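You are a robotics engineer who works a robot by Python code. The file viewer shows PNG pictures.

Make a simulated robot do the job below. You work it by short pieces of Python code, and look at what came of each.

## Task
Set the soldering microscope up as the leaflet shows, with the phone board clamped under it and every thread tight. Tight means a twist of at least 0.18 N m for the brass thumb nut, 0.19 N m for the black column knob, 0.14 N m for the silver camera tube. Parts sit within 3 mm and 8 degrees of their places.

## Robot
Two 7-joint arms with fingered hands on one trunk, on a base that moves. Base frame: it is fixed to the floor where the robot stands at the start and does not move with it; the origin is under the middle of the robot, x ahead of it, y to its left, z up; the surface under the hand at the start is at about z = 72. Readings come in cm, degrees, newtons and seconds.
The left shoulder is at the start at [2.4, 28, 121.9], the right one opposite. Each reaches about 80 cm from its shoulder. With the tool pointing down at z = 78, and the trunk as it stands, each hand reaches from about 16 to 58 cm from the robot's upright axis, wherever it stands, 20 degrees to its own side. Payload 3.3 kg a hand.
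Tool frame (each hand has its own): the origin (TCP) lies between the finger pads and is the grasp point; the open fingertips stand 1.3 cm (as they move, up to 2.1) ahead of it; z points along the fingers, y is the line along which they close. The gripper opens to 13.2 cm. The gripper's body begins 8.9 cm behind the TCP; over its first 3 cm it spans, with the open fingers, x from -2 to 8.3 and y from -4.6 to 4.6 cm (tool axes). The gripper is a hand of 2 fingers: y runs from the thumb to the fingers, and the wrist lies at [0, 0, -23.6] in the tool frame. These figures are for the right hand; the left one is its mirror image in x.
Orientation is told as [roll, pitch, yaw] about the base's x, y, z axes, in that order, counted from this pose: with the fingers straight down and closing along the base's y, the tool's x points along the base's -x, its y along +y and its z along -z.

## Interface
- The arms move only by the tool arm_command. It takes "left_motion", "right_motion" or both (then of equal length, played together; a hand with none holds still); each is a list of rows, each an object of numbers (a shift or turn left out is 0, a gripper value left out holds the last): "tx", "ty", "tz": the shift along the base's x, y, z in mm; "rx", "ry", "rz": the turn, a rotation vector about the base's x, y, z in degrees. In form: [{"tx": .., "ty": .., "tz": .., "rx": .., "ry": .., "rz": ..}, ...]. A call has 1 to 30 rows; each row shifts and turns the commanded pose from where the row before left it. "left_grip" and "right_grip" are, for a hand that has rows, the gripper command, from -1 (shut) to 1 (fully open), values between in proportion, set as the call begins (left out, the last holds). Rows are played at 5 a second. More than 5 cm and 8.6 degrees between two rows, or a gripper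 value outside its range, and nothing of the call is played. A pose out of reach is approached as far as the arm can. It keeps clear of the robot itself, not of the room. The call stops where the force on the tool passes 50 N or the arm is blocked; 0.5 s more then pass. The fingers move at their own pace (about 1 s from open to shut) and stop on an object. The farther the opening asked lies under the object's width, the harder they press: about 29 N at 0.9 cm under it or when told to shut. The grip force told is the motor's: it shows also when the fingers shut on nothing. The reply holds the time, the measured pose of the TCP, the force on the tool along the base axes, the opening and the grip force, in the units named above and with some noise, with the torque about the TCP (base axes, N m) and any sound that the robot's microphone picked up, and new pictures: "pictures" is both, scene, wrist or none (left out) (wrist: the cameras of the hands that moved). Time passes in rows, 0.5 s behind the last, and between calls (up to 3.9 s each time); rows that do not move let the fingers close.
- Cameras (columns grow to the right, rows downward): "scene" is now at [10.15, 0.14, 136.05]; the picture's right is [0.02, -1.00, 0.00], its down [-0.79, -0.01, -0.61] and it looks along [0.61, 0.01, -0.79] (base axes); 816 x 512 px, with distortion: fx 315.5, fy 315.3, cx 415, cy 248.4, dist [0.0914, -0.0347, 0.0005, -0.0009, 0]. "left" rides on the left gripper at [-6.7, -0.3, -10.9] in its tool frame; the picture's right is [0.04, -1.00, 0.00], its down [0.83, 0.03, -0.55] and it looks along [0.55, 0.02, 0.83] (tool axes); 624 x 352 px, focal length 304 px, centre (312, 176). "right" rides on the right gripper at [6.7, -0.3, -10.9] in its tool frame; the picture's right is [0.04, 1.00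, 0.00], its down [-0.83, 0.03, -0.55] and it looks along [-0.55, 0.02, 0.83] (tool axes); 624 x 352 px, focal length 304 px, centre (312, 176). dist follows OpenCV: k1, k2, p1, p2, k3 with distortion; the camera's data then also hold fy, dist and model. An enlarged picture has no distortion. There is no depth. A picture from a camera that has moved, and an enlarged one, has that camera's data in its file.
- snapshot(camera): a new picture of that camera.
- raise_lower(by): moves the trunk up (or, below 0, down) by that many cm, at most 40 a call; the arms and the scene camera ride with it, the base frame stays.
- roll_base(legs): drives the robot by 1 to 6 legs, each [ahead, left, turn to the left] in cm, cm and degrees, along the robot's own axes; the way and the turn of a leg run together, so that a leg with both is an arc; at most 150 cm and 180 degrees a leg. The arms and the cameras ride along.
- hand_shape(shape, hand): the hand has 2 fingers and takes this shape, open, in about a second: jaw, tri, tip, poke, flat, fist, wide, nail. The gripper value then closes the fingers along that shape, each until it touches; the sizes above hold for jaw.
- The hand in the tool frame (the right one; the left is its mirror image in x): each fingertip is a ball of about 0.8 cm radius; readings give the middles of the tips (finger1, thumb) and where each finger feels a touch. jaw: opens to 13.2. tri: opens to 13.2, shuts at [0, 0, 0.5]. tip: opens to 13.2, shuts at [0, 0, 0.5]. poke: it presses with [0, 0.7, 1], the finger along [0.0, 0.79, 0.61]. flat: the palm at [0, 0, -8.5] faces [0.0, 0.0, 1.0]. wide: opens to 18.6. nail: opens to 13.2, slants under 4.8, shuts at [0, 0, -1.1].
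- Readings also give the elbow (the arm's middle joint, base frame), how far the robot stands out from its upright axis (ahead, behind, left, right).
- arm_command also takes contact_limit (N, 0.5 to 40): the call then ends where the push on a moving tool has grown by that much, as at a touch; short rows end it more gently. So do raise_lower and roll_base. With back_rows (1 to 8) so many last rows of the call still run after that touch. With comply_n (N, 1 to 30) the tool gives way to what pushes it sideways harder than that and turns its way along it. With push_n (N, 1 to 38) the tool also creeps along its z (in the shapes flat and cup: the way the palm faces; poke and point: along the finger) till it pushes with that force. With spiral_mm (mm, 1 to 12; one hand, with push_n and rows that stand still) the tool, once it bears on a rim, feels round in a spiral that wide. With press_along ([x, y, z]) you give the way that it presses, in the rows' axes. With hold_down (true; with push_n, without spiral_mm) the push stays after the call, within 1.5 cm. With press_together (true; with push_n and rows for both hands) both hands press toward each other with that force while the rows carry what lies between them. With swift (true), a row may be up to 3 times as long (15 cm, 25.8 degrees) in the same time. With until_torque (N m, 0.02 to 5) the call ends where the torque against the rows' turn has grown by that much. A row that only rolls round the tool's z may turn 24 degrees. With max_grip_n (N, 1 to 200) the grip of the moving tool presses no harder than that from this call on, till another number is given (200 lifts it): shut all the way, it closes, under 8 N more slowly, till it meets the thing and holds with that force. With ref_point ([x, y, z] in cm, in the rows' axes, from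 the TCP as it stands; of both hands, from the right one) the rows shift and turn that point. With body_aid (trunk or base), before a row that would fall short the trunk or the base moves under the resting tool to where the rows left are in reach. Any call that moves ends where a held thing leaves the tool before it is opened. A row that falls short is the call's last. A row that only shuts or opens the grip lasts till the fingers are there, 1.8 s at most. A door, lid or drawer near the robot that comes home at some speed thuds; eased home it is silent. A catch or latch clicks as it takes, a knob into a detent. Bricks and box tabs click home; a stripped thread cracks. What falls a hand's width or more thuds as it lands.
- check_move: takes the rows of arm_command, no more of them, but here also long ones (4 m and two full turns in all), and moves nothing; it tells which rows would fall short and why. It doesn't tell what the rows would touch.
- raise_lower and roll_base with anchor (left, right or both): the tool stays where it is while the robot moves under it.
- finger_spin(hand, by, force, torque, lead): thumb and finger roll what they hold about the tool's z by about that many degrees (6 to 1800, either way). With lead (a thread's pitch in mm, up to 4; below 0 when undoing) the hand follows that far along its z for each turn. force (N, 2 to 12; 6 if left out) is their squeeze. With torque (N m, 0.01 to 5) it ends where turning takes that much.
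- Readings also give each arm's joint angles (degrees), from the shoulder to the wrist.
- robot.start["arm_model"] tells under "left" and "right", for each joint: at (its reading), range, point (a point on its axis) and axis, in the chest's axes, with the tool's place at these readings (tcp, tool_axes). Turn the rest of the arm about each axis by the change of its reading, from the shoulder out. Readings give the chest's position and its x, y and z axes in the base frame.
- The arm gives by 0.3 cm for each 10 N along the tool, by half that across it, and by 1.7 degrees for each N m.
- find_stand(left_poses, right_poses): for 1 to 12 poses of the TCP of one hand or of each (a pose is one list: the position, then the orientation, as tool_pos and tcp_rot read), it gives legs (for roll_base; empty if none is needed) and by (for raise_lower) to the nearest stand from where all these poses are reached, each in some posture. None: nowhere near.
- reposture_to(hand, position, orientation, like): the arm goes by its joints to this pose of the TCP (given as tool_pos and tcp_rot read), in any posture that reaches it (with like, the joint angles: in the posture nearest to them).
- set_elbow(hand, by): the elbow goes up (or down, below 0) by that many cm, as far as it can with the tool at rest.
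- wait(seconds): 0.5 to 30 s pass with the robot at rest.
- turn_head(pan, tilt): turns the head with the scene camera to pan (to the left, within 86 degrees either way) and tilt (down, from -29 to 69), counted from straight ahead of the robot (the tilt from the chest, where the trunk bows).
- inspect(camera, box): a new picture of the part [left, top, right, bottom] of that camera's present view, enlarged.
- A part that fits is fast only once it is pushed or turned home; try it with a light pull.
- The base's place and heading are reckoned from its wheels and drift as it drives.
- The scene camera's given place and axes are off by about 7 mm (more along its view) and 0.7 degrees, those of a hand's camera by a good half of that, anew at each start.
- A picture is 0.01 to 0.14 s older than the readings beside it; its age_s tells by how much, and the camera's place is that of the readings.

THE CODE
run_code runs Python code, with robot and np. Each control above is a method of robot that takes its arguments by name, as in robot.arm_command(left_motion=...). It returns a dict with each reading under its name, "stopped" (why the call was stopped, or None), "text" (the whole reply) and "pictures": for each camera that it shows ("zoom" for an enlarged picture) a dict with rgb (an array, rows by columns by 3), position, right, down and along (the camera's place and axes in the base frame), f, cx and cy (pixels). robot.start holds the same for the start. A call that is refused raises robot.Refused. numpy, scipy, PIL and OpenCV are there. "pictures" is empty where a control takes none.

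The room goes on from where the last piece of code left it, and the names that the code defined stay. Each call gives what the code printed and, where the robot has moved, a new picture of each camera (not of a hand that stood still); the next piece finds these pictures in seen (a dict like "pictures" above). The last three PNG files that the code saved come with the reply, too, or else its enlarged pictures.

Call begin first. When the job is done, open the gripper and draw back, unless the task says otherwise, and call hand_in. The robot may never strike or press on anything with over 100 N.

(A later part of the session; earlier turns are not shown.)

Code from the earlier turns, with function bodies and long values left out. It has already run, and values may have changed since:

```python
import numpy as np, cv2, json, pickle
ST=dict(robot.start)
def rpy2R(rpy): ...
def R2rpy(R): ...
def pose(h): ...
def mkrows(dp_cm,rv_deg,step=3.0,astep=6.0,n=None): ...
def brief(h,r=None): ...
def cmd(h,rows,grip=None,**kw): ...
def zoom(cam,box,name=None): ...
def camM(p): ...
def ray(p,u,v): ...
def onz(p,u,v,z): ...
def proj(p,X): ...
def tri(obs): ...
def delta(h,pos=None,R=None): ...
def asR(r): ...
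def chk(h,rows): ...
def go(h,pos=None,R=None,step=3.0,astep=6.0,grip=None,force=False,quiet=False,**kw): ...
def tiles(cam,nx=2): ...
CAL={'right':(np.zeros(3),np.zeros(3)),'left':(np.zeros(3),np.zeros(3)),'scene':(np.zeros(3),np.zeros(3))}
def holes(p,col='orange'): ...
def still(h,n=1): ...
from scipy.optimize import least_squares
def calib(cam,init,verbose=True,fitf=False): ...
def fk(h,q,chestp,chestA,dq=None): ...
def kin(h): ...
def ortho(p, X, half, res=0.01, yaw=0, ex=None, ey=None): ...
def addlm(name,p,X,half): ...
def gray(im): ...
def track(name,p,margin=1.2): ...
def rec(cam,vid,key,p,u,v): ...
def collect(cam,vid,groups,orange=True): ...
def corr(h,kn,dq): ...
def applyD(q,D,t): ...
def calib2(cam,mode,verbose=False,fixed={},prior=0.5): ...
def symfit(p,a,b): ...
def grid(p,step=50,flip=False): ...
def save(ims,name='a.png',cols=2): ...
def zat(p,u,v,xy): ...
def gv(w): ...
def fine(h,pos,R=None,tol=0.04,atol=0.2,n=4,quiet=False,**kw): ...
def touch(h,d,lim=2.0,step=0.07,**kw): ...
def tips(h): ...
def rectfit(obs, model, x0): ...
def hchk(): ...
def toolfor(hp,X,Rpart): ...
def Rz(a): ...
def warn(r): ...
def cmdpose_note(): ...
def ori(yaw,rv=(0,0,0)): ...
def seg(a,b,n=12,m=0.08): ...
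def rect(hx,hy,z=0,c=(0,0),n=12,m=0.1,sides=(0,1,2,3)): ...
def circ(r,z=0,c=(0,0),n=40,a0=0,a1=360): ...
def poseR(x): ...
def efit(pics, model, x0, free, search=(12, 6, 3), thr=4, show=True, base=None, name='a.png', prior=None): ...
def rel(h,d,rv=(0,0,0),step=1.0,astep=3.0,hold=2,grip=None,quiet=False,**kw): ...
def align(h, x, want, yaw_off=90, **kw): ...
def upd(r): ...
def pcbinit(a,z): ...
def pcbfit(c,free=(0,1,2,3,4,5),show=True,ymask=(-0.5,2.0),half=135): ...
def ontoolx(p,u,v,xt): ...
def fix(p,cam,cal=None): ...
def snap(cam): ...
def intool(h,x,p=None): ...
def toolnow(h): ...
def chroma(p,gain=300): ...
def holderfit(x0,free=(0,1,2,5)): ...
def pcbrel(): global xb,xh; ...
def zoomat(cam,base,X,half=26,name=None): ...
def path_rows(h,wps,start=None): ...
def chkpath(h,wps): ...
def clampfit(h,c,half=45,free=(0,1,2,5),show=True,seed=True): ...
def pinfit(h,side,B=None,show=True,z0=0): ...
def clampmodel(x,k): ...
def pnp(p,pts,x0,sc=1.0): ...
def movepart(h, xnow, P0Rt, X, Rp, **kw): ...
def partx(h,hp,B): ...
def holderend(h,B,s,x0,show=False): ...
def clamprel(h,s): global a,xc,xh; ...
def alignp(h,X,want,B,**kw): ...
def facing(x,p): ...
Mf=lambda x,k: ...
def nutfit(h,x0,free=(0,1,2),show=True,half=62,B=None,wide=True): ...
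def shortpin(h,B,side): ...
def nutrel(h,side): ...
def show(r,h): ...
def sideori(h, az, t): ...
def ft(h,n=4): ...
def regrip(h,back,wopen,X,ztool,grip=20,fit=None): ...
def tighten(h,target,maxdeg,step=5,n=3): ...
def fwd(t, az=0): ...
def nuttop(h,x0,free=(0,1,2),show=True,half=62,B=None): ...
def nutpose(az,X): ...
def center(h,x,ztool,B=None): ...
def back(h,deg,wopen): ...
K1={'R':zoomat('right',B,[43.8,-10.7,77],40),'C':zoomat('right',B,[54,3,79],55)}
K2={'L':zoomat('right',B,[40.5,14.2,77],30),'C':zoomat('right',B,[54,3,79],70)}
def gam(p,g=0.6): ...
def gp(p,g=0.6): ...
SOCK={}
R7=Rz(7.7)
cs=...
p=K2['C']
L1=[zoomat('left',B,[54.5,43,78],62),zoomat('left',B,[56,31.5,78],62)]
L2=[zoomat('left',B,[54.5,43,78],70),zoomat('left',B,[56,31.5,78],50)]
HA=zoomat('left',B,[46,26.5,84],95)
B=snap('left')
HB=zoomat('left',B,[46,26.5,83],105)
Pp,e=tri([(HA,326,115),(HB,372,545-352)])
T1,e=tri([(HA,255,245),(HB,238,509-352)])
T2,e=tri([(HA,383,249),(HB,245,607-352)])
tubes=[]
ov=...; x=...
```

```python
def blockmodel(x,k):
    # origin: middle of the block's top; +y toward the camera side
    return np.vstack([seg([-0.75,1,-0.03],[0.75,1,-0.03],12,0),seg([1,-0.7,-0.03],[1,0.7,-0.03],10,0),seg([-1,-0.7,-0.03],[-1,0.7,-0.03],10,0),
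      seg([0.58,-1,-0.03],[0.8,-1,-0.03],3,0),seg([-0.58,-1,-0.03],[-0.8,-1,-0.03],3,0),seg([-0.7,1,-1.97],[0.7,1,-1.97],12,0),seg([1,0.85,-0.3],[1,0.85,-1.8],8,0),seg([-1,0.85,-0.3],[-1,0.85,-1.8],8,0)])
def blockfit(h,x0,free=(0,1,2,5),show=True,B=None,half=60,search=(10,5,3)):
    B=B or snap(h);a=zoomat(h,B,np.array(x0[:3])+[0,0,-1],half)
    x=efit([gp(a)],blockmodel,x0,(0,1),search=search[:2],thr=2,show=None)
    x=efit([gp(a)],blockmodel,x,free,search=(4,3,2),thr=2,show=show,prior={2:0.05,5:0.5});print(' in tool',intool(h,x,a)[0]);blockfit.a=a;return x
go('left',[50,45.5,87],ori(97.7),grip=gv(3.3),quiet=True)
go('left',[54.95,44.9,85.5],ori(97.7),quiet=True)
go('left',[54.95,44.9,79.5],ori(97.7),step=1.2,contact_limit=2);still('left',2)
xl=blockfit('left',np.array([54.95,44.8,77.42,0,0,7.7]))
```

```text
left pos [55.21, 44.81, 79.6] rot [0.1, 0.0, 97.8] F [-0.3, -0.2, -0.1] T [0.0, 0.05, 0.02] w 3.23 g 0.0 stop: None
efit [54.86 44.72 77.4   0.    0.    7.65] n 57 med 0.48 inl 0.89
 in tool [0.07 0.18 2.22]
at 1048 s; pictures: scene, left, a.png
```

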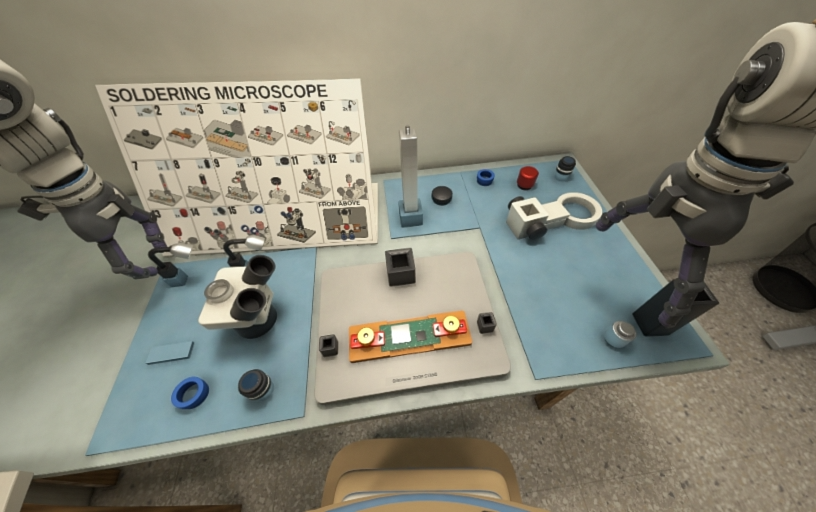

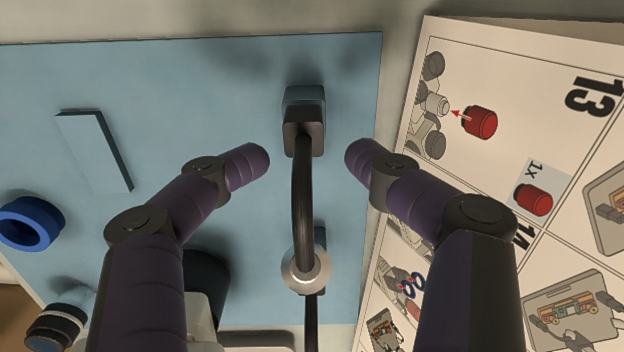

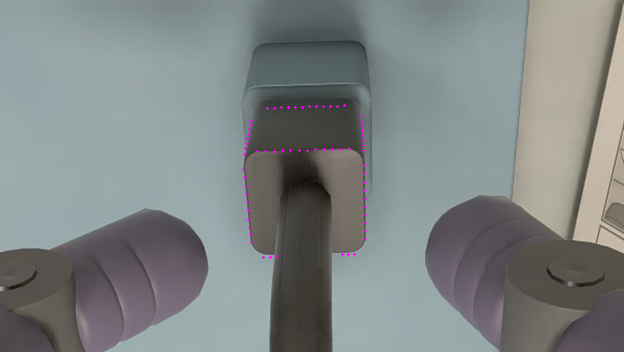

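```python
alignp('left',xl,[0.0,-0.02,-0.45],blockfit.a,step=0.6,contact_limit=2)
xl=blockfit('left',xl,show=False);alignp('left',xl,[0.0,-0.02,-0.45],blockfit.a,quiet=True)
r=cmd('left',[{'tx':0}]*8,-1,max_grip_n=7.5);r=cmd('left',[{'tx':0}]*4,-1,max_grip_n=22);brief('left');tips('left')
r=rel('left',[0,0,3.2],step=0.3,contact_limit=8);tips('left')
B=snap('left');a=zoomat('left',B,xl[:3]+[0,0,1],75);S=snap('scene')
save([gam(a),cv2.resize(gam(zoomat('scene',S,xl[:3]+[0,0,2],30)),(624,392))])
```

```text
left pos [54.67, 44.69, 76.91] rot [0.1, 0.1, 97.8] F [-0.7, 0.0, -0.9] T [-0.02, -0.01, -0.01] w 3.23 g 0.1 stop: None
efit [54.84 44.78 77.42  0.    0.    7.71] n 66 med 0.92 inl 0.7
 in tool [ 0.03 -0.13 -0.38]
left pos [54.95, 44.63, 76.92] rot [0.0, 0.1, 97.8] F [1.8, 0.4, 0.7] T [0.01, -0.02, -0.01] w 1.56 g 22.1 stop: None
 tips [[-0.04, 1.47, 0.48], [-0.04, -1.49, 0.42]] [('left_touch', [[-0.04, 1.01, 0.33], [-0.01, -0.98, 0.38]])]
left pos [54.79, 44.74, 80.08] rot [0.1, 0.0, 97.8] F [0.5, -1.0, -1.0] T [0.01, 0.0, -0.02] w 1.57 g 22.3 stop: None
 tips [[-0.04, 1.47, 0.48], [-0.04, -1.49, 0.42]] [('left_touch', [[0.02, 1.08, 0.39], [-0.02, -0.92, 0.4]])]
at 1056 s; pictures: scene, left, a.png
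```

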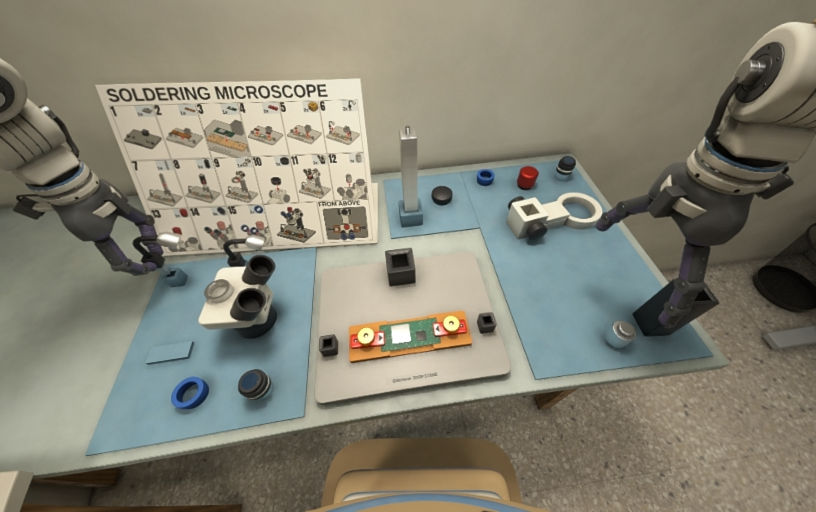

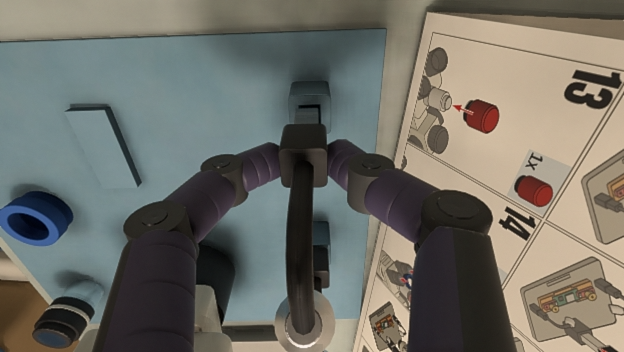

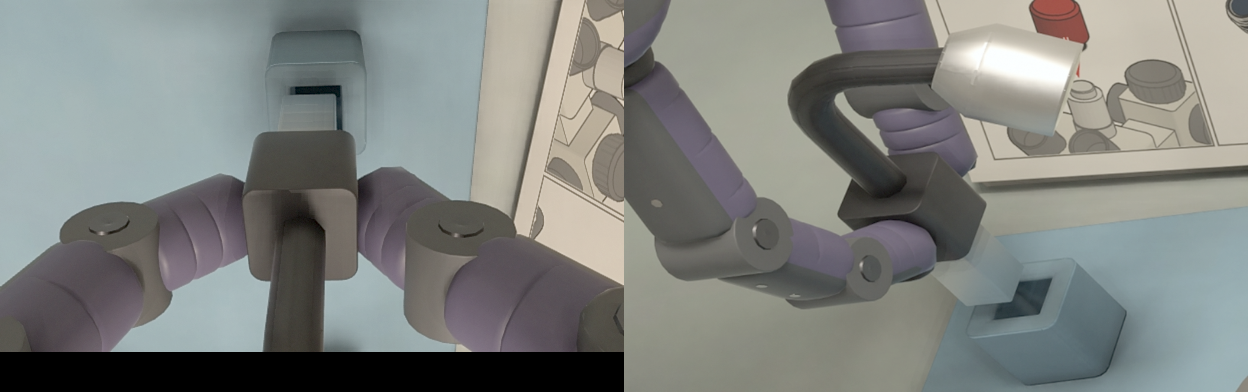

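```python
def lampmodel(x,k):
    Hb,Hp,w=x[6],x[7],x[8]
    return np.vstack([seg([-0.75,1,-0.03],[0.75,1,-0.03],12,0),seg([1,-0.7,-0.03],[1,0.7,-0.03],8,0),seg([-1,-0.7,-0.03],[-1,0.7,-0.03],8,0),
      seg([0.6,-1,-0.03],[0.78,-1,-0.03],3,0),seg([-0.6,-1,-0.03],[-0.78,-1,-0.03],3,0),seg([-0.7,1,-Hb],[0.7,1,-Hb],12,0),seg([0.99,0.8,-1.2],[0.99,0.8,-2.0],5,0),seg([-0.99,0.8,-1.2],[-0.99,0.8,-2.0],5,0),
      seg([-0.45,w,-Hp],[0.45,w,-Hp],12,0),seg([w,w-0.03,-3.3],[w,w-0.03,-Hp+0.2],8,0),seg([-w,w-0.03,-3.3],[-w,w-0.03,-Hp+0.2],8,0)])
P0,Rt=a['tool'];x0=np.r_[P0+Rt@np.array([0.03,0.02,-0.42]),0,0,7.7]
print(zat(a,300,131,x0[:3]+R7@np.array([0,1,0]))-x0[2],zat(a,308,95,x0[:3]+R7@np.array([0,0.6,0]))-x0[2])
x=efit([gp(a)],lampmodel,np.r_[x0,2.2,4.6,0.6],[0,1,6,7],search=(12,6),thr=2,show=None)
x=efit([gp(a)],lampmodel,x,[0,1,2,4,5,6,7,8],search=(4,3,2),thr=2,prior={2:0.02,5:0.5});print(intool('left',x,a)[0])
```

```text
-2.3511489463614197 -5.394031636497331
efit [  54.65   44.66   80.62    0.      0.02    7.27    2.52 1940.62    0.6 ] n 56 med 0.29 inl 0.86
[ 0.08  0.13 -0.42]
at 1056 s; pictures: a.png
```

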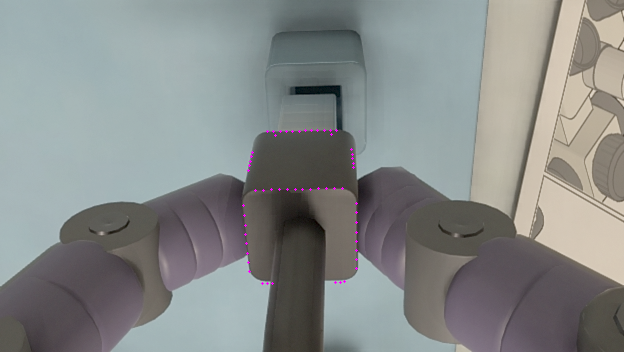

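```python
S=snap('scene')
SP=[zoomat('scene',S,X,20) for X in(SOCK['L'][:3],SOCK['R'][:3],SOCK['C'][:3],[46.3,27,84])]
sl=zoomat('scene',S,xl[:3]+[0,0,1],24)
save([cv2.resize(gam(p),(612,384)) for p in SP+[sl]]);print([p['rgb'].shape for p in SP+[sl]])
```

```text
[(510, 816, 3), (510, 816, 3), (510, 816, 3), (510, 816, 3), (510, 816, 3)]
at 1056 s; pictures: a.png
```

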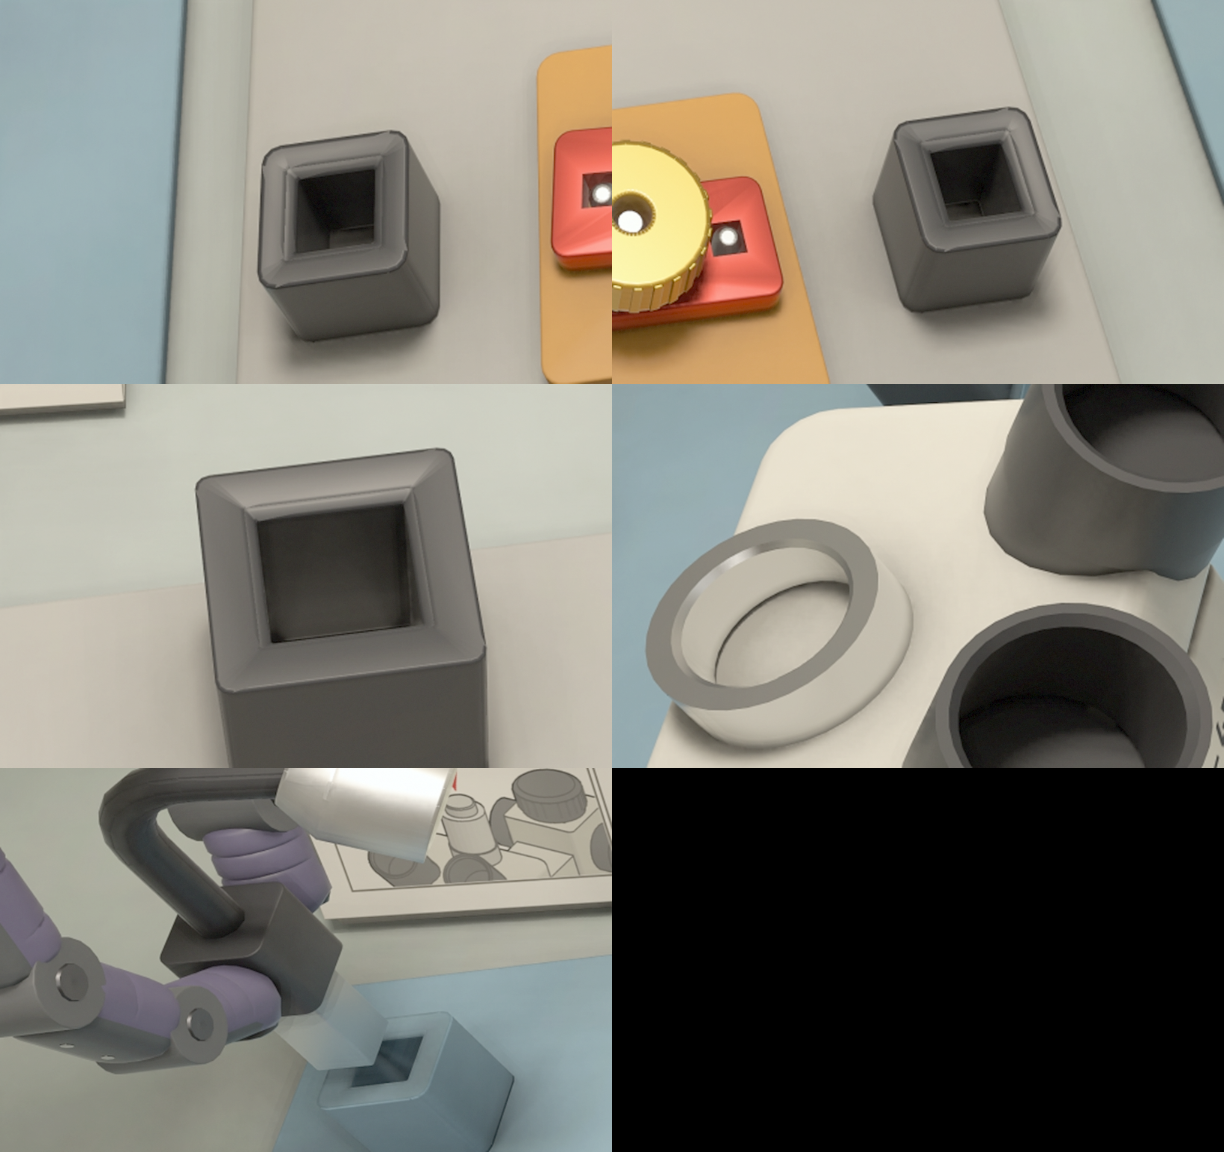

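```python
k=816/612
SO=[(SP[0],334,209,SOCK['L'][:3]),(SP[1],978-612,179,SOCK['R'][:3]),(SP[2],340,570-384,SOCK['C'][:3]),(SP[3],762-612,614-384,[46.28,29.48,83.7]),(SP[0],603,193,[41.08,10.33,75.62]),(SP[1],728-612,237,[43.35,-6.78,75.62]),(sl,388,1060-768,[54.86,44.75,75.0])]
def f(x): return np.r_[np.concatenate([(proj(fix(p['raw'],'scene',(x[:3],x[3:])),X)[0]-np.array([u,v])*k)/p['f']*550 for p,u,v,X in SO]),x*0.5/0.7]
s=least_squares(f,np.zeros(6));print(s.x,s.fun[:-6].round(1));CAL['scene']=(s.x[:3],s.x[3:])
sl=fix(sl['raw'],'scene')
for nm,a_,b_ in[('peg +y -x',(282,95),(315,1069-768)),('blk top +y -x',(246,190),(160,955-768)),('blk top -y +x',(355,279),(283,883-768))]:
    X,e=tri([(a,*a_),(sl,b_[0]*k,b_[1]*k)]);print(nm,X,R7.T@(X-x[:3]),np.round(e,2))
```

```text
[-0.72 -0.03  1.17  0.29 -0.09 -0.79] [ 0.2  0.9  0.1  0.2 -0.4 -0.6  0.6 -0.5 -0.6  0.1  0.1 -0.2 -0.1  0.1]
peg +y -x [54.05 45.5  75.89] [-0.49  0.92 -4.73] [0.02 0.02]
blk top +y -x [53.68 45.59 80.76] [-0.84  1.05  0.13] [0.06 0.06]
blk top -y +x [55.69 43.93 80.69] [ 0.93 -0.86  0.07] [0.04 0.04]
at 1056 s; pictures: none, as the robot has not moved
```

```python
LAMP=lampmodel(np.r_[np.zeros(6),2.38,4.85,0.6],0)
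def lampfit(h,x0,B=None,show=True,half=85):
    B=B or snap(h);a=zoomat(h,B,x0[:3]+poseR(x0)@np.array([0,0,-2.2]),half)
    x=efit([gp(a)],LAMP,x0,range(6),search=(7,4,3,2),thr=1.5,show=show,prior={2:0.03,5:0.3,3:1.5,4:1.0});print(' in tool',intool(h,x,a)[0]);lampfit.a=a;return x
x0=x[:6].copy();x0[3]=3;x0[4]=-1
xl=lampfit('left',x0,show=False);HP=intool('left',xl,lampfit.a)
for wp in([54,45,82],[47,45,84],[37.5,42,87],[36,25,88.5],[38.5,15,87]):
    r=go('left',wp,ori(97.7),step=1.8,quiet=True)
    if r['stopped']: break
else:
    pT,RT=toolfor(HP,SOCK['L'][:3]+[0,0,4.85+1.3],R7);print(pT,R2rpy(RT));go('left',pT,RT,step=1.2,contact_limit=3);still('left',3)
    B=snap('left');xl=lampfit('left',partx('left',HP,B),B=B,show=False);ov=efit.ov
    S=snap('scene');save([ov[0],cv2.resize(gam(zoomat('scene',S,SOCK['L'][:3]+[0,0,2],24)),(624,392))])
```

```text
efit [54.64 44.73 80.7   3.01 -1.66  7.29] n 77 med 0.43 inl 0.92
 in tool [ 0.    0.14 -0.5 ]
[40.54 14.41 82.26] [ 1.77  2.93 98.39]
left pos [40.59, 14.61, 82.2] rot [1.9, 2.7, 98.8] F [-0.2, 0.4, -0.3] T [0.0, -0.02, 0.03] w 1.59 g 21.9 stop: None
efit [40.4  14.48 82.8   1.79  0.79  8.32] n 77 med 0.33 inl 0.95
 in tool [ 0.02  0.1  -0.53]
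at 1068 s; pictures: scene, left, a.png
```

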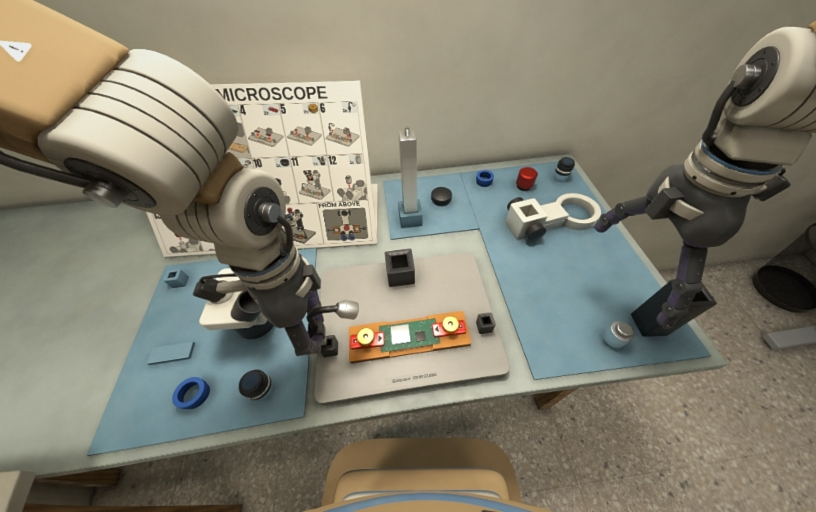

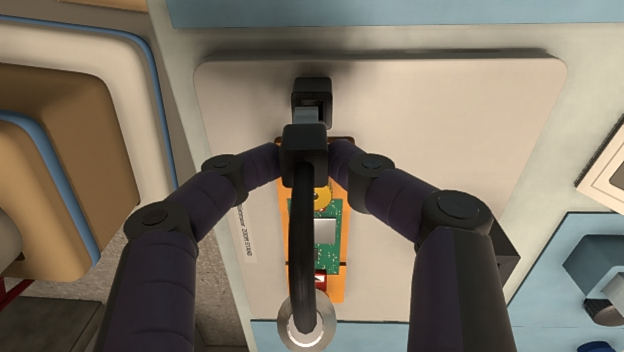

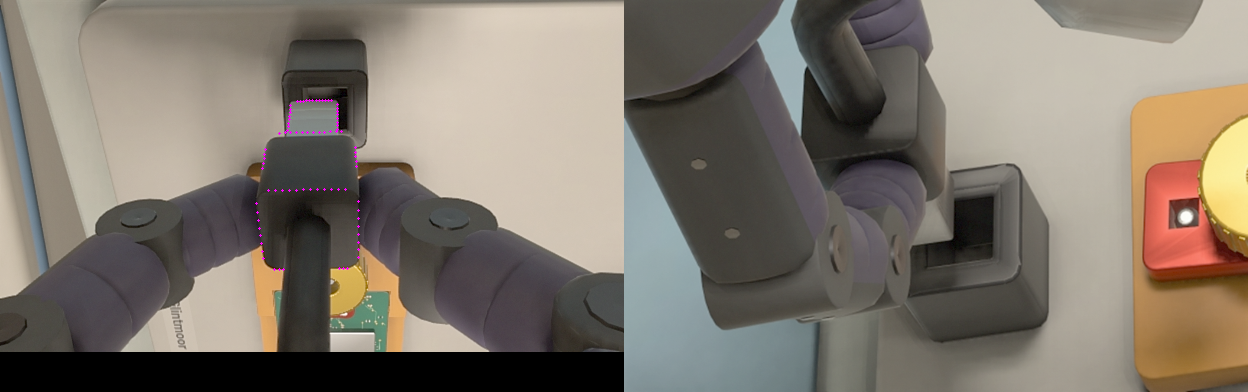

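```python
def sockfit(a,x0,s=1,show=False):
    M=np.vstack([seg([-0.9,s*1.2,-0.05],[0.9,s*1.2,-0.05],12,0),seg([1.2,-0.2*s,-0.05],[1.2,0.9*s,-0.05],8,0),seg([-1.2,0.2*s,-0.05],[-1.2,0.9*s,-0.05],6,0),seg([-0.9,s*1.2,-2.5],[0.9,s*1.2,-2.5],12,0),seg([1.19,s*1.0,-0.5],[1.19,s*1.0,-2.2],6,0),seg([-1.19,s*1.0,-0.5],[-1.19,s*1.0,-2.2],6,0)])
    return efit([gp(a)],M,x0[:6],(0,1),search=(8,4,2),thr=1.5,show=show)
def lamprel(h,key,s=1):
    global xl,xs,HP
    B=snap(h);xl=lampfit(h,partx(h,HP,B),B=B,show=None);ov=efit.ov;HP=intool(h,xl,lampfit.a)
    b=zoomat(h,B,SOCK[key][:3]+[0,0,-0.5],40);xs=sockfit(b,SOCK[key],s,None);ov=ov+efit.ov
    tip=xl[:3]+poseR(xl)@np.array([0,0,-4.85]);print('socket',xs[:3],'tip',tip,'angles',xl[3:]);lamprel.ov=ov
    return xs[:3]-tip
d=lamprel('left','L')
rel('left',[d[0],d[1],d[2]+0.4],step=0.4,contact_limit=2)
d=lamprel('left','L');save(lamprel.ov)
```

```text
in tool [ 0.02  0.1  -0.53]
socket [40.52 14.34 76.6 ] tip [40.31 14.62 77.95] angles [1.78 0.81 8.29]
left pos [40.83, 14.27, 81.31] rot [1.9, 2.7, 98.8] F [-0.6, 0.5, -0.7] T [0.04, 0.0, -0.01] w 1.59 g 22.0 stop: None
 in tool [ 0.01  0.1  -0.55]
socket [40.42 14.55 76.6 ] tip [40.55 14.58 77.06] angles [1.84 0.85 8.31]
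at 1070 s; pictures: scene, left, a.png
```

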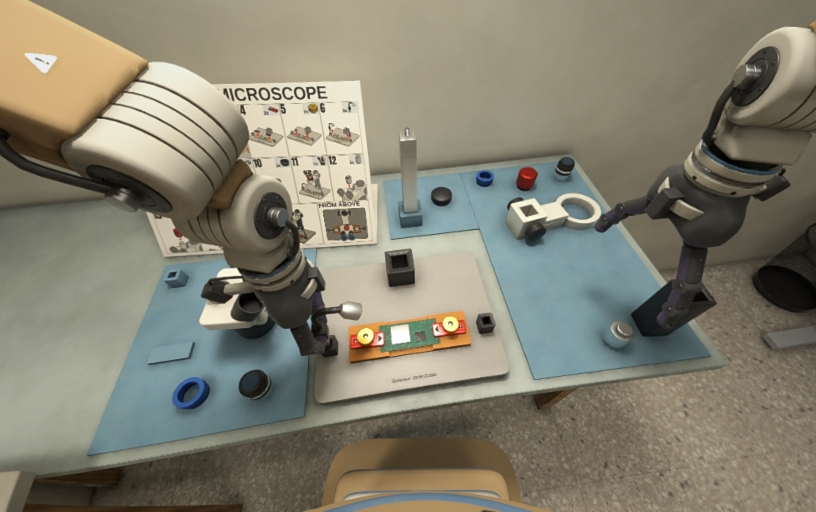

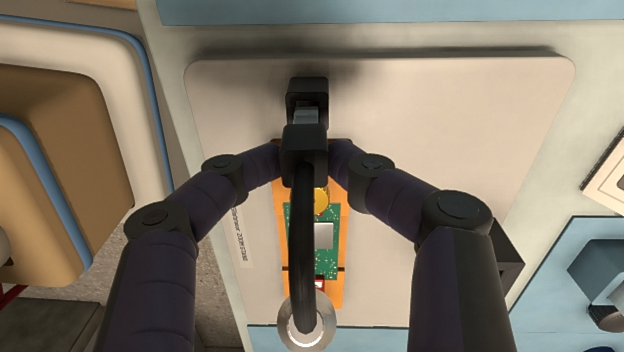

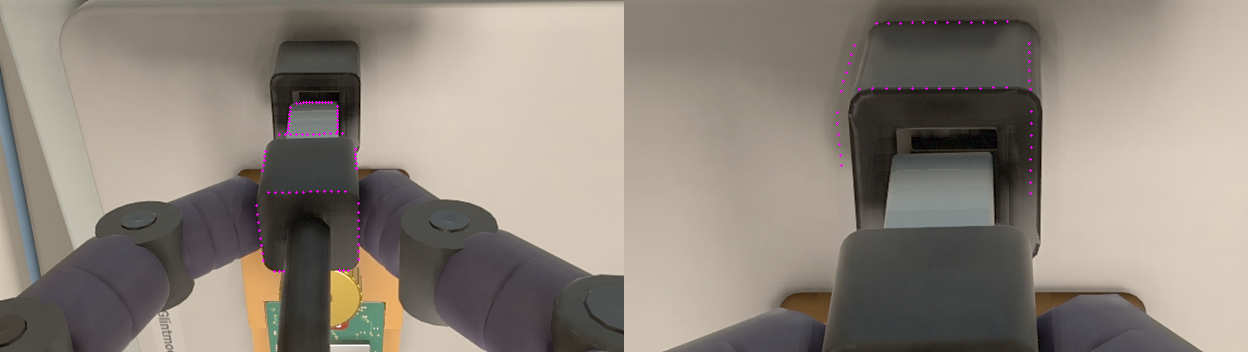

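```python
def sockfit(a,x0,s=1,show=False):
    M=np.vstack([seg([-0.9,s*1.2,-0.05],[0.9,s*1.2,-0.05],12,0),seg([1.2,-0.2*s,-0.05],[1.2,0.9*s,-0.05],8,0),seg([-1.2,0.2*s,-0.05],[-1.2,0.9*s,-0.05],6,0),seg([-0.9,s*1.2,-2.5],[0.9,s*1.2,-2.5],12,0),seg([1.19,s*1.0,-0.5],[1.19,s*1.0,-2.2],6,0),seg([-1.19,s*1.0,-0.5],[-1.19,s*1.0,-2.2],6,0)])
    return efit([gp(a)],M,x0[:6],(0,1),search=(24,12,5,2),thr=1.5,show=show)
r=touch('left',[0,-0.03,-3.1],lim=4,step=0.08);tips('left')
d=lamprel('left','L');save(lamprel.ov)
```

```text
left pos [40.75, 14.23, 78.34] rot [2.0, 2.7, 98.8] F [-1.2, -0.4, 1.8] T [0.02, 0.01, -0.03] w 1.53 g 22.2 stop: None
 tips [[0.0, 1.25, 0.39], [0.03, -1.33, 0.33]] [('left_touch', [[0.01, 1.03, 0.39], [0.06, -0.98, 0.45]])]
 in tool [ 0.07  0.07 -0.54]
socket [40.71 14.52 76.6 ] tip [40.72 14.33 73.99] angles [0.33 1.2  8.14]
at 1078 s; pictures: scene, left, a.png
```

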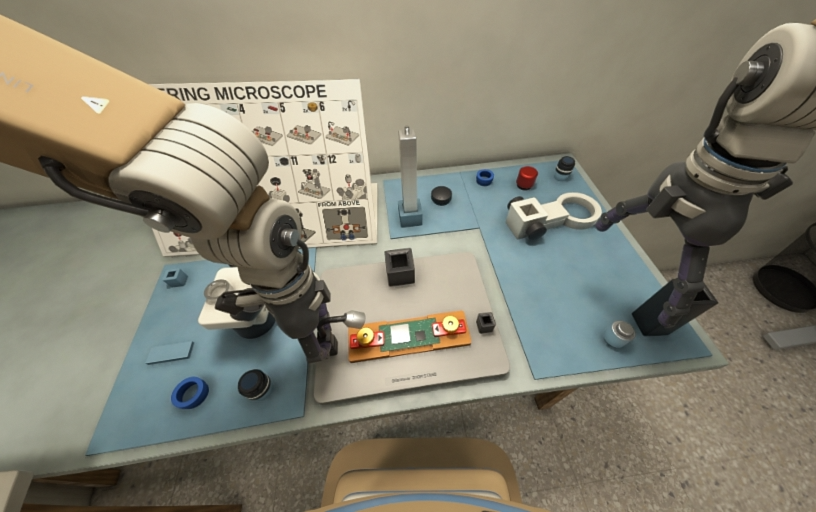

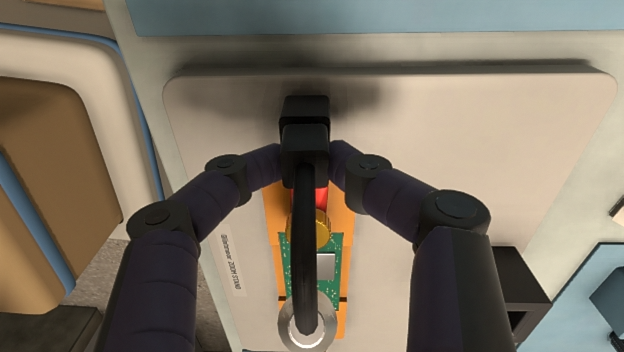

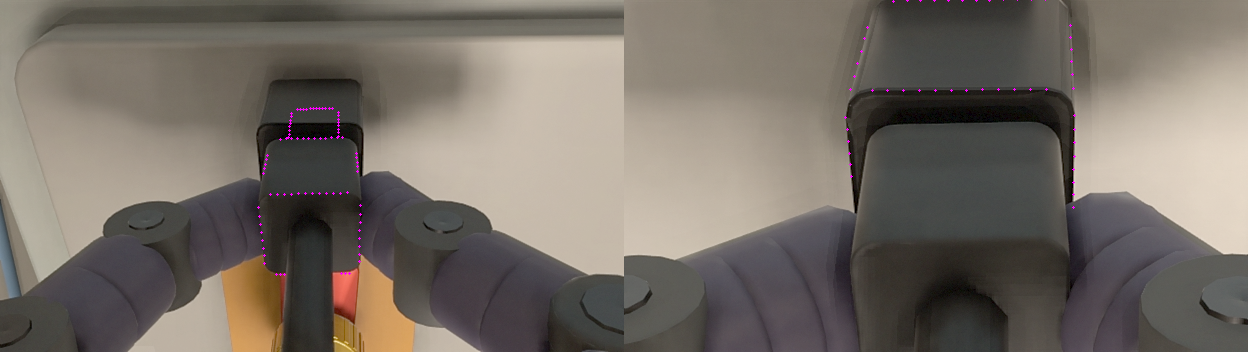

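```python
r=cmd('left',[{'tx':0}]*6,push_n=6,press_along=[0,0,-1]);show(r,'left')
r=cmd('left',[{'tx':0}]*4,gv(3.4));warn(r)
rel('left',[0,0,3],step=0.6,quiet=True,contact_limit=3)
r=rel('left',[0,0,8],step=1.5,contact_limit=3)
S=snap('scene');save([gam(zoomat('scene',S,SOCK['L'][:3]+[0,-2,3],36))])
```

```text
left pos [40.75, 14.26, 78.22] rot [1.9, 2.8, 98.8] F [-0.3, 0.3, 5.0] T [-0.03, -0.02, 0.02] w 1.54 g 22.2 stop: None
  | left joints allow a turn about the tool's z of: [190.0, -150.0]
left pos [40.8, 14.07, 88.99] rot [1.9, 2.7, 98.8] F [0.0, -0.2, 0.0] T [-0.01, 0.04, 0.0] w 3.6 g 0.2 stop: None
at 1087 s; pictures: scene, left, a.png
```

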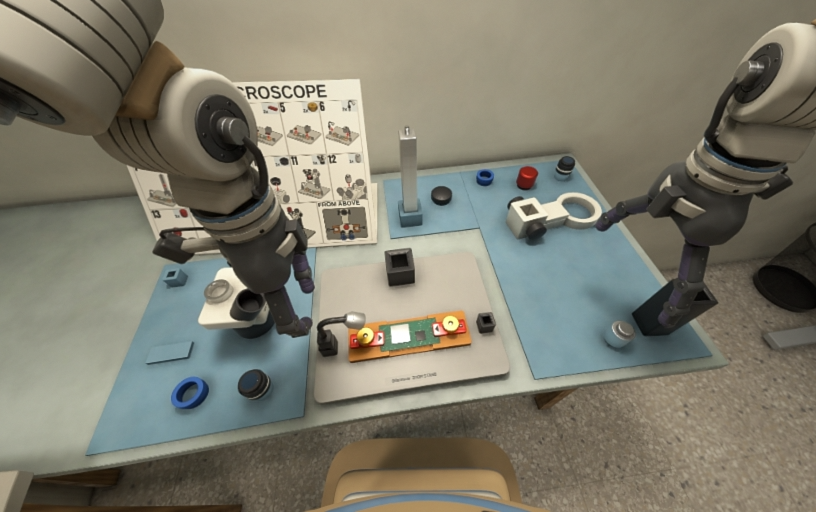

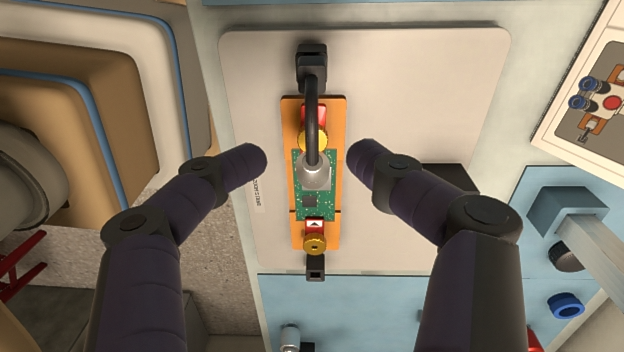

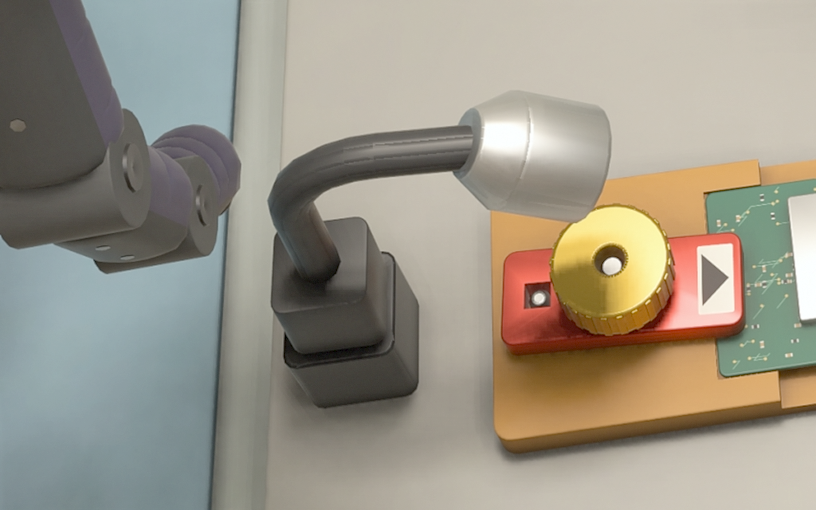

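```python
R2=ori(97.7,R7@np.array([-8,0,0]));print(R2[:,2])
Rput=Rz(180)@R2
print(robot.find_stand(left_poses=[[43.9,-11,78.4]+list(R2rpy(Rput)),[43.9,-11,86]+list(R2rpy(Rput))])['text'])
go('left',[44,22,92],ori(97.7),quiet=True);go('left',[52,34,90],ori(97.7),quiet=True)
go('left',[56.5,33.6,85.5],R2,grip=gv(3.1),quiet=True)
go('left',[56.5,33.6,79.5],R2,step=1.0,contact_limit=2);still('left',2)
def blockmodel(x,k):
    return np.vstack([seg([-0.75,1,-0.03],[0.75,1,-0.03],12,0),seg([1,-0.7,-0.03],[1,0.7,-0.03],10,0),seg([-1,-0.7,-0.03],[-1,0.7,-0.03],10,0),
      seg([0.6,-1,-0.03],[0.78,-1,-0.03],3,0),seg([-0.6,-1,-0.03],[-0.78,-1,-0.03],3,0),seg([-0.7,1,-2.36],[0.7,1,-2.36],12,0),seg([1,0.85,-0.3],[1,0.85,-1.8],8,0),seg([-1,0.85,-0.3],[-1,0.85,-1.8],8,0)])
xl=blockfit('left',np.array([56.45,33.35,77.42,0,0,7.7]),search=(18,9))
```

```text
[ 0.02 -0.14 -0.99]
legs: [[-7.5, -22.5, 0.0]]
by: 0.0
left pos [56.43, 33.42, 79.5] rot [-0.1, 7.9, 97.7] F [-0.1, 0.4, 0.4] T [-0.01, 0.02, 0.02] w 3.05 g 0.0 stop: None
efit [56.42 33.19 77.26  0.    0.    7.73] n 68 med 0.44 inl 0.9
 in tool [-0.08  0.01  2.15]
at 1095 s; pictures: scene, left, a.png
```

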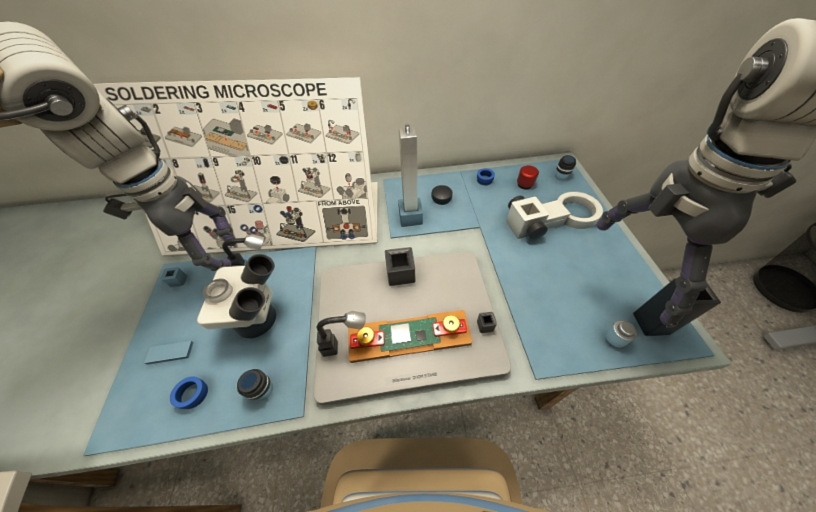

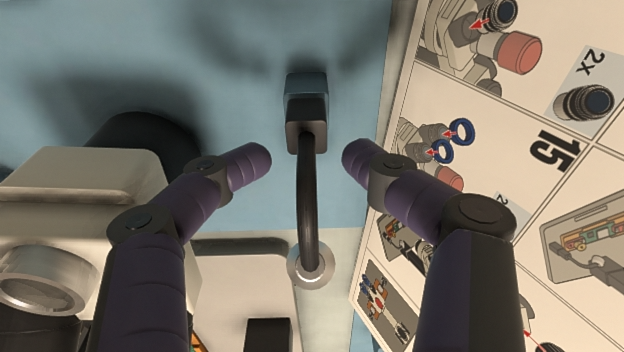

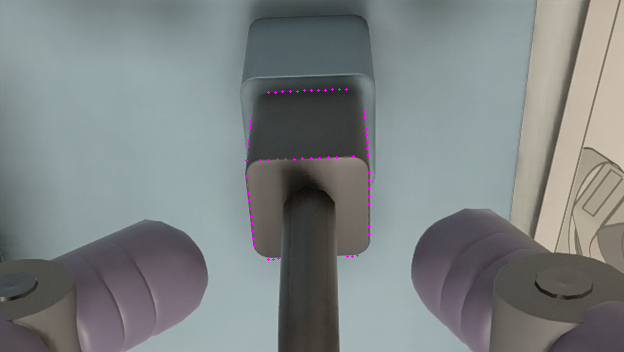

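```python
xl[2]=77.35
alignp('left',xl[:3]+[0,0.05,-0.9],[0.0,0.0,0.45],blockfit.a,step=0.5,contact_limit=2)
xl=blockfit('left',xl,show=False);P0,Rt=blockfit.a['tool'];d=xl[:3]+[0,0.05,-0.9]-(P0+Rt@np.array([0,0,0.45]));print(d)
if np.linalg.norm(d)>0.1: rel('left',d,quiet=True,contact_limit=2)
r=cmd('left',[{'tx':0}]*8,-1,max_grip_n=7.5);r=cmd('left',[{'tx':0}]*4,-1,max_grip_n=22);brief('left');tips('left')
r=rel('left',[0,0,3.3],step=0.3,contact_limit=8);tips('left')
x0=xl.copy();x0[2]+=3.25;x0[3]=2
B=snap('left');xl=lampfit('left',x0,B=B);HP=intool('left',xl,lampfit.a)
```

```text
left pos [56.45, 33.42, 76.96] rot [-0.1, 7.9, 97.7] F [-0.4, 0.1, 0.5] T [-0.02, -0.03, 0.02] w 3.05 g 0.1 stop: None
efit [56.39 33.35 77.34  0.    0.    7.79] n 68 med 0.62 inl 0.88
 in tool [ 0.22 -0.04 -0.4 ]
[ 0.05 -0.04 -0.02]
left pos [56.32, 33.46, 76.92] rot [-0.1, 7.9, 97.7] F [1.7, 0.0, 0.8] T [-0.04, 0.0, 0.05] w 1.63 g 21.9 stop: None
 tips [[-0.01, 1.56, 0.48], [0.04, -1.66, 0.38]] [('left_touch', [[0.0, 1.07, 0.53], [-0.05, -1.01, 0.41]])]
left pos [56.43, 33.47, 80.19] rot [-0.1, 7.9, 97.7] F [0.8, 0.4, -1.0] T [0.01, 0.01, 0.02] w 1.58 g 21.8 stop: None
 tips [[-0.01, 1.56, 0.48], [0.0, -1.48, 0.4]] [('left_touch', [[-0.07, 1.05, 0.52], [0.04, -1.09, 0.43]])]
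efit [56.47 33.45 80.63  2.85 -1.47  7.75] n 76 med 0.28 inl 0.97
 in tool [ 0.22  0.05 -0.49]
at 1103 s; pictures: scene, left, a.png
```

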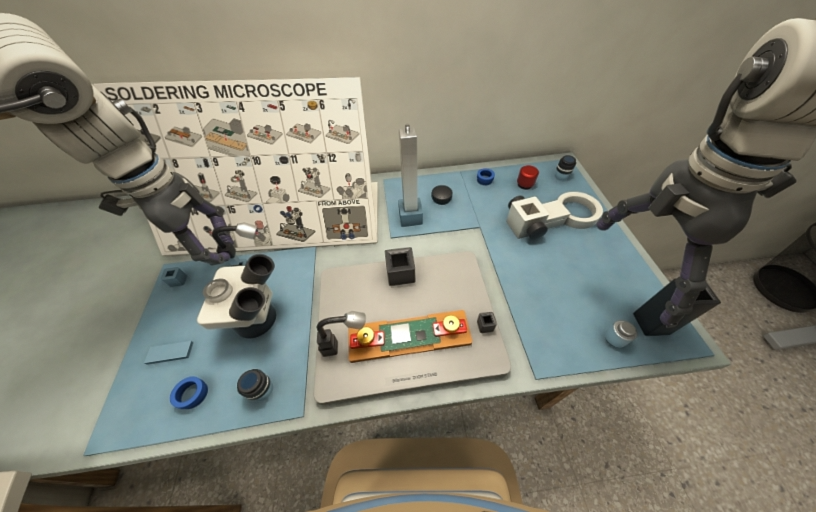

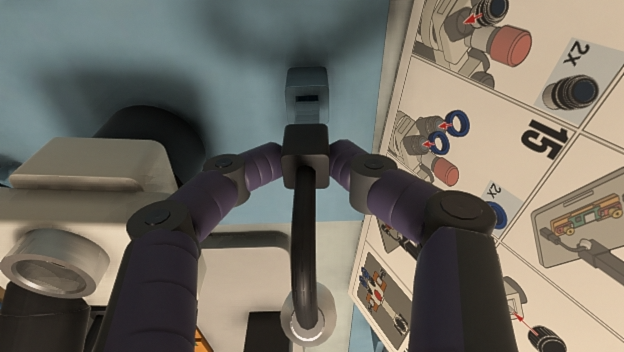

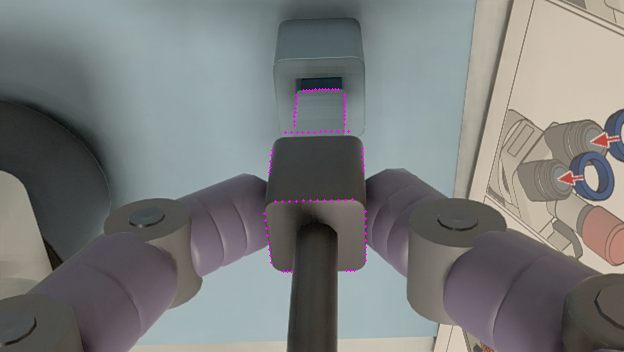

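```python
S0=robot.start['pictures']['scene']
print('right leg foot',onz(S0,530,383,0),'left',onz(S0,265,467,0))
go('left',[57,33.5,91],step=1.5,quiet=True)
go('left',[52,16,91],step=1.8)
Rput=toolfor(HP,[0,0,0],Rz(187.7))[1]
print(R2rpy(Rput),robot.find_stand(left_poses=[[43.9,-11,78.4]+list(R2rpy(Rput)),[43.9,-11,88]+list(R2rpy(Rput))])['text'])
r=upd(robot.turn_head(pan=-35,tilt=65))
```

```text
right leg foot [ 47.51 -45.54   0.  ] left [19.12 51.93  0.  ]
left pos [51.88, 16.17, 91.15] rot [-0.1, 8.1, 97.7] F [0.5, -0.6, -1.4] T [0.0, -0.01, 0.01] w 1.58 g 21.4 stop: None
[  1.32  10.76 -82.07] legs: [[-7.5, -22.5, 0.0]]
by: 0.0
at 1110 s; pictures: scene, left
```

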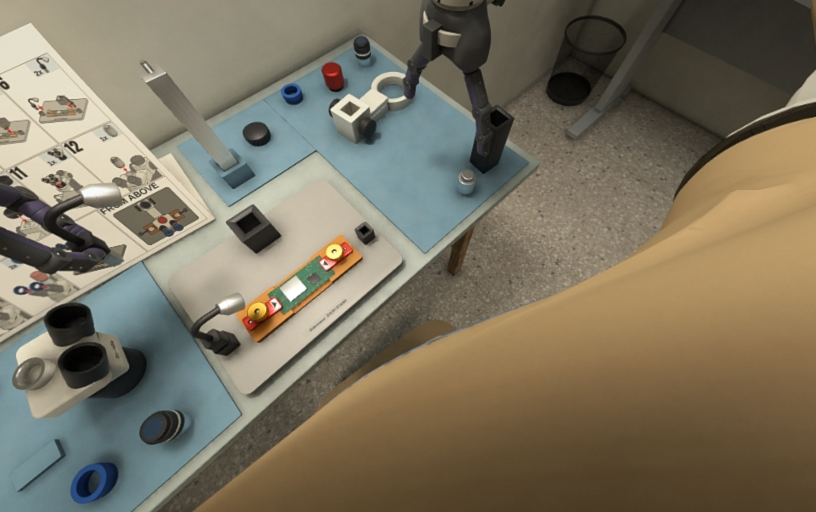

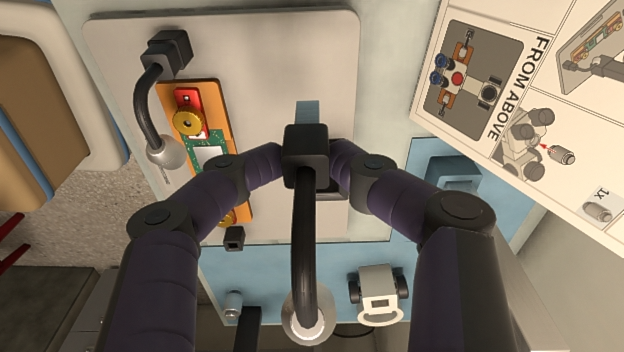

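```python
upd(robot.turn_head(pan=12,tilt=52))
r=upd(robot.roll_base(legs=[[-4,-22,0]]));warn(r);print(ST['robot x, y, heading']);brief('left')
pT,RT=toolfor(HP,SOCK['R'][:3]+[0,0,4.85+1.5],Rz(187.7))
Rn_=pose('left')[1]
ok=chkpath('left',[([47,-7,90],Rz(-90)@Rn_),([45,-11,89],RT),(pT,RT),(pT-[0,0,4],RT)])
if ok:
    go('left',[47,-7,90],Rz(-90)@Rn_,astep=5,quiet=True);go('left',[45,-11,89],RT,astep=5,quiet=True)
    go('left',pT+[0,0,1],RT,step=1.2,contact_limit=3);still('left',3)
    B=snap('left');xl=lampfit('left',partx('left',HP,B),B=B,show=False);ov=efit.ov;HP=intool('left',xl,lampfit.a)
    b=zoomat('left',B,SOCK['R'][:3]+[0,0,-0.5],50);xs=sockfit(b,SOCK['R'],-1);save(ov+efit.ov)
```

```text
[5.74, -22.05, -0.4]
left pos [47.96, -6.53, 91.18] rot [-0.2, 8.1, 97.4] F [0.8, -0.1, -0.5] T [0.04, 0.03, -0.01] w 1.58 g 21.9 stop: None
every row is in reach
left pos [43.94, -11.09, 83.35] rot [1.4, 11.0, -82.4] F [0.2, 0.2, -0.5] T [0.02, -0.06, 0.01] w 1.57 g 21.4 stop: None
efit [  43.85  -10.99   83.96    2.01   -0.16 -172.58] n 79 med 0.27 inl 0.94
 in tool [ 0.16  0.04 -0.61]
efit [ 44.15 -10.88  76.49   0.     0.     7.82] n 50 med 0.76 inl 0.76
at 1126 s; pictures: scene, right, left, a.png
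```

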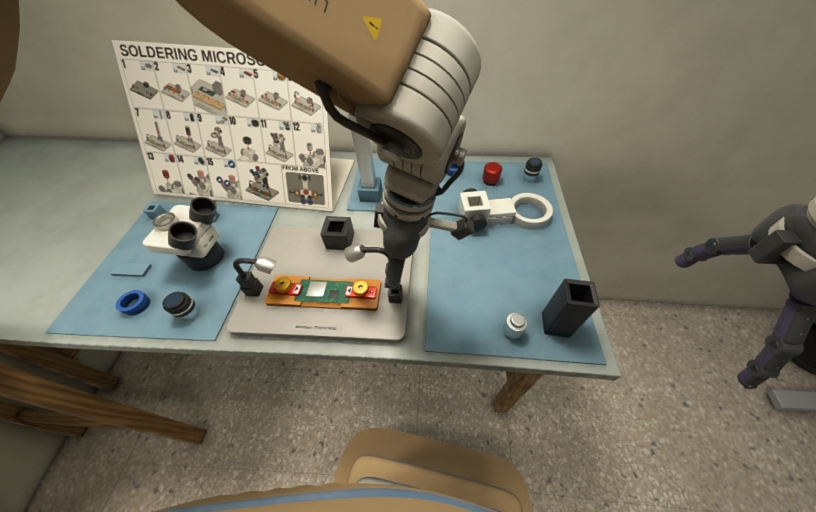

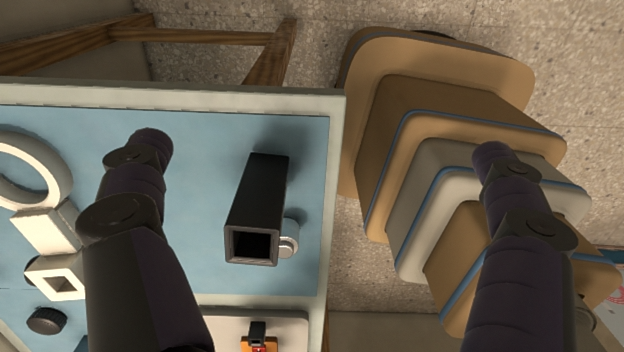

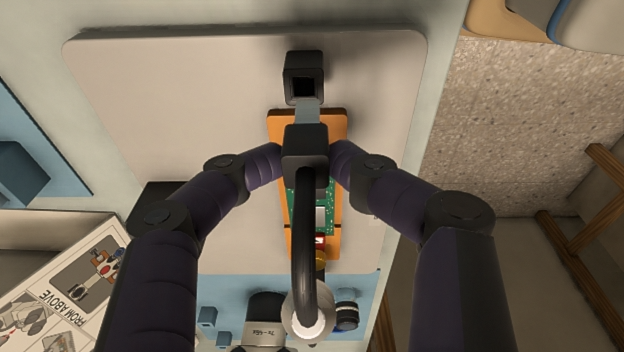

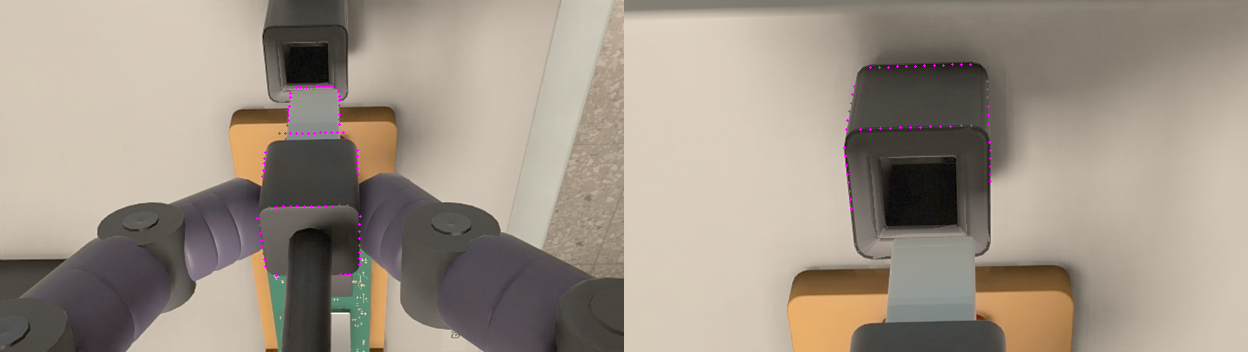

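```python
d=lamprel('left','R',-1)
rel('left',[d[0],d[1],d[2]+0.45],step=0.5,contact_limit=2)
d=lamprel('left','R',-1)
S=snap('scene');sp=zoomat('scene',S,SOCK['R'][:3]+[0,0,1],14)
save(lamprel.ov+[cv2.resize(gam(sp),(624,392))])
```

```text
in tool [ 0.14  0.03 -0.61]
socket [ 44.14 -10.87  76.49] tip [ 43.86 -11.25  79.12] angles [   2.84   -0.23 -172.58]
left pos [44.13, -10.58, 81.39] rot [1.5, 11.0, -82.4] F [-0.9, 0.1, -1.0] T [-0.02, 0.01, -0.01] w 1.57 g 22.5 stop: None
 in tool [ 0.17  0.04 -0.59]
socket [ 44.03 -10.95  76.49] tip [ 44.21 -10.68  76.94] angles [   1.17    0.02 -172.52]
at 1127 s; pictures: scene, left, a.png
```

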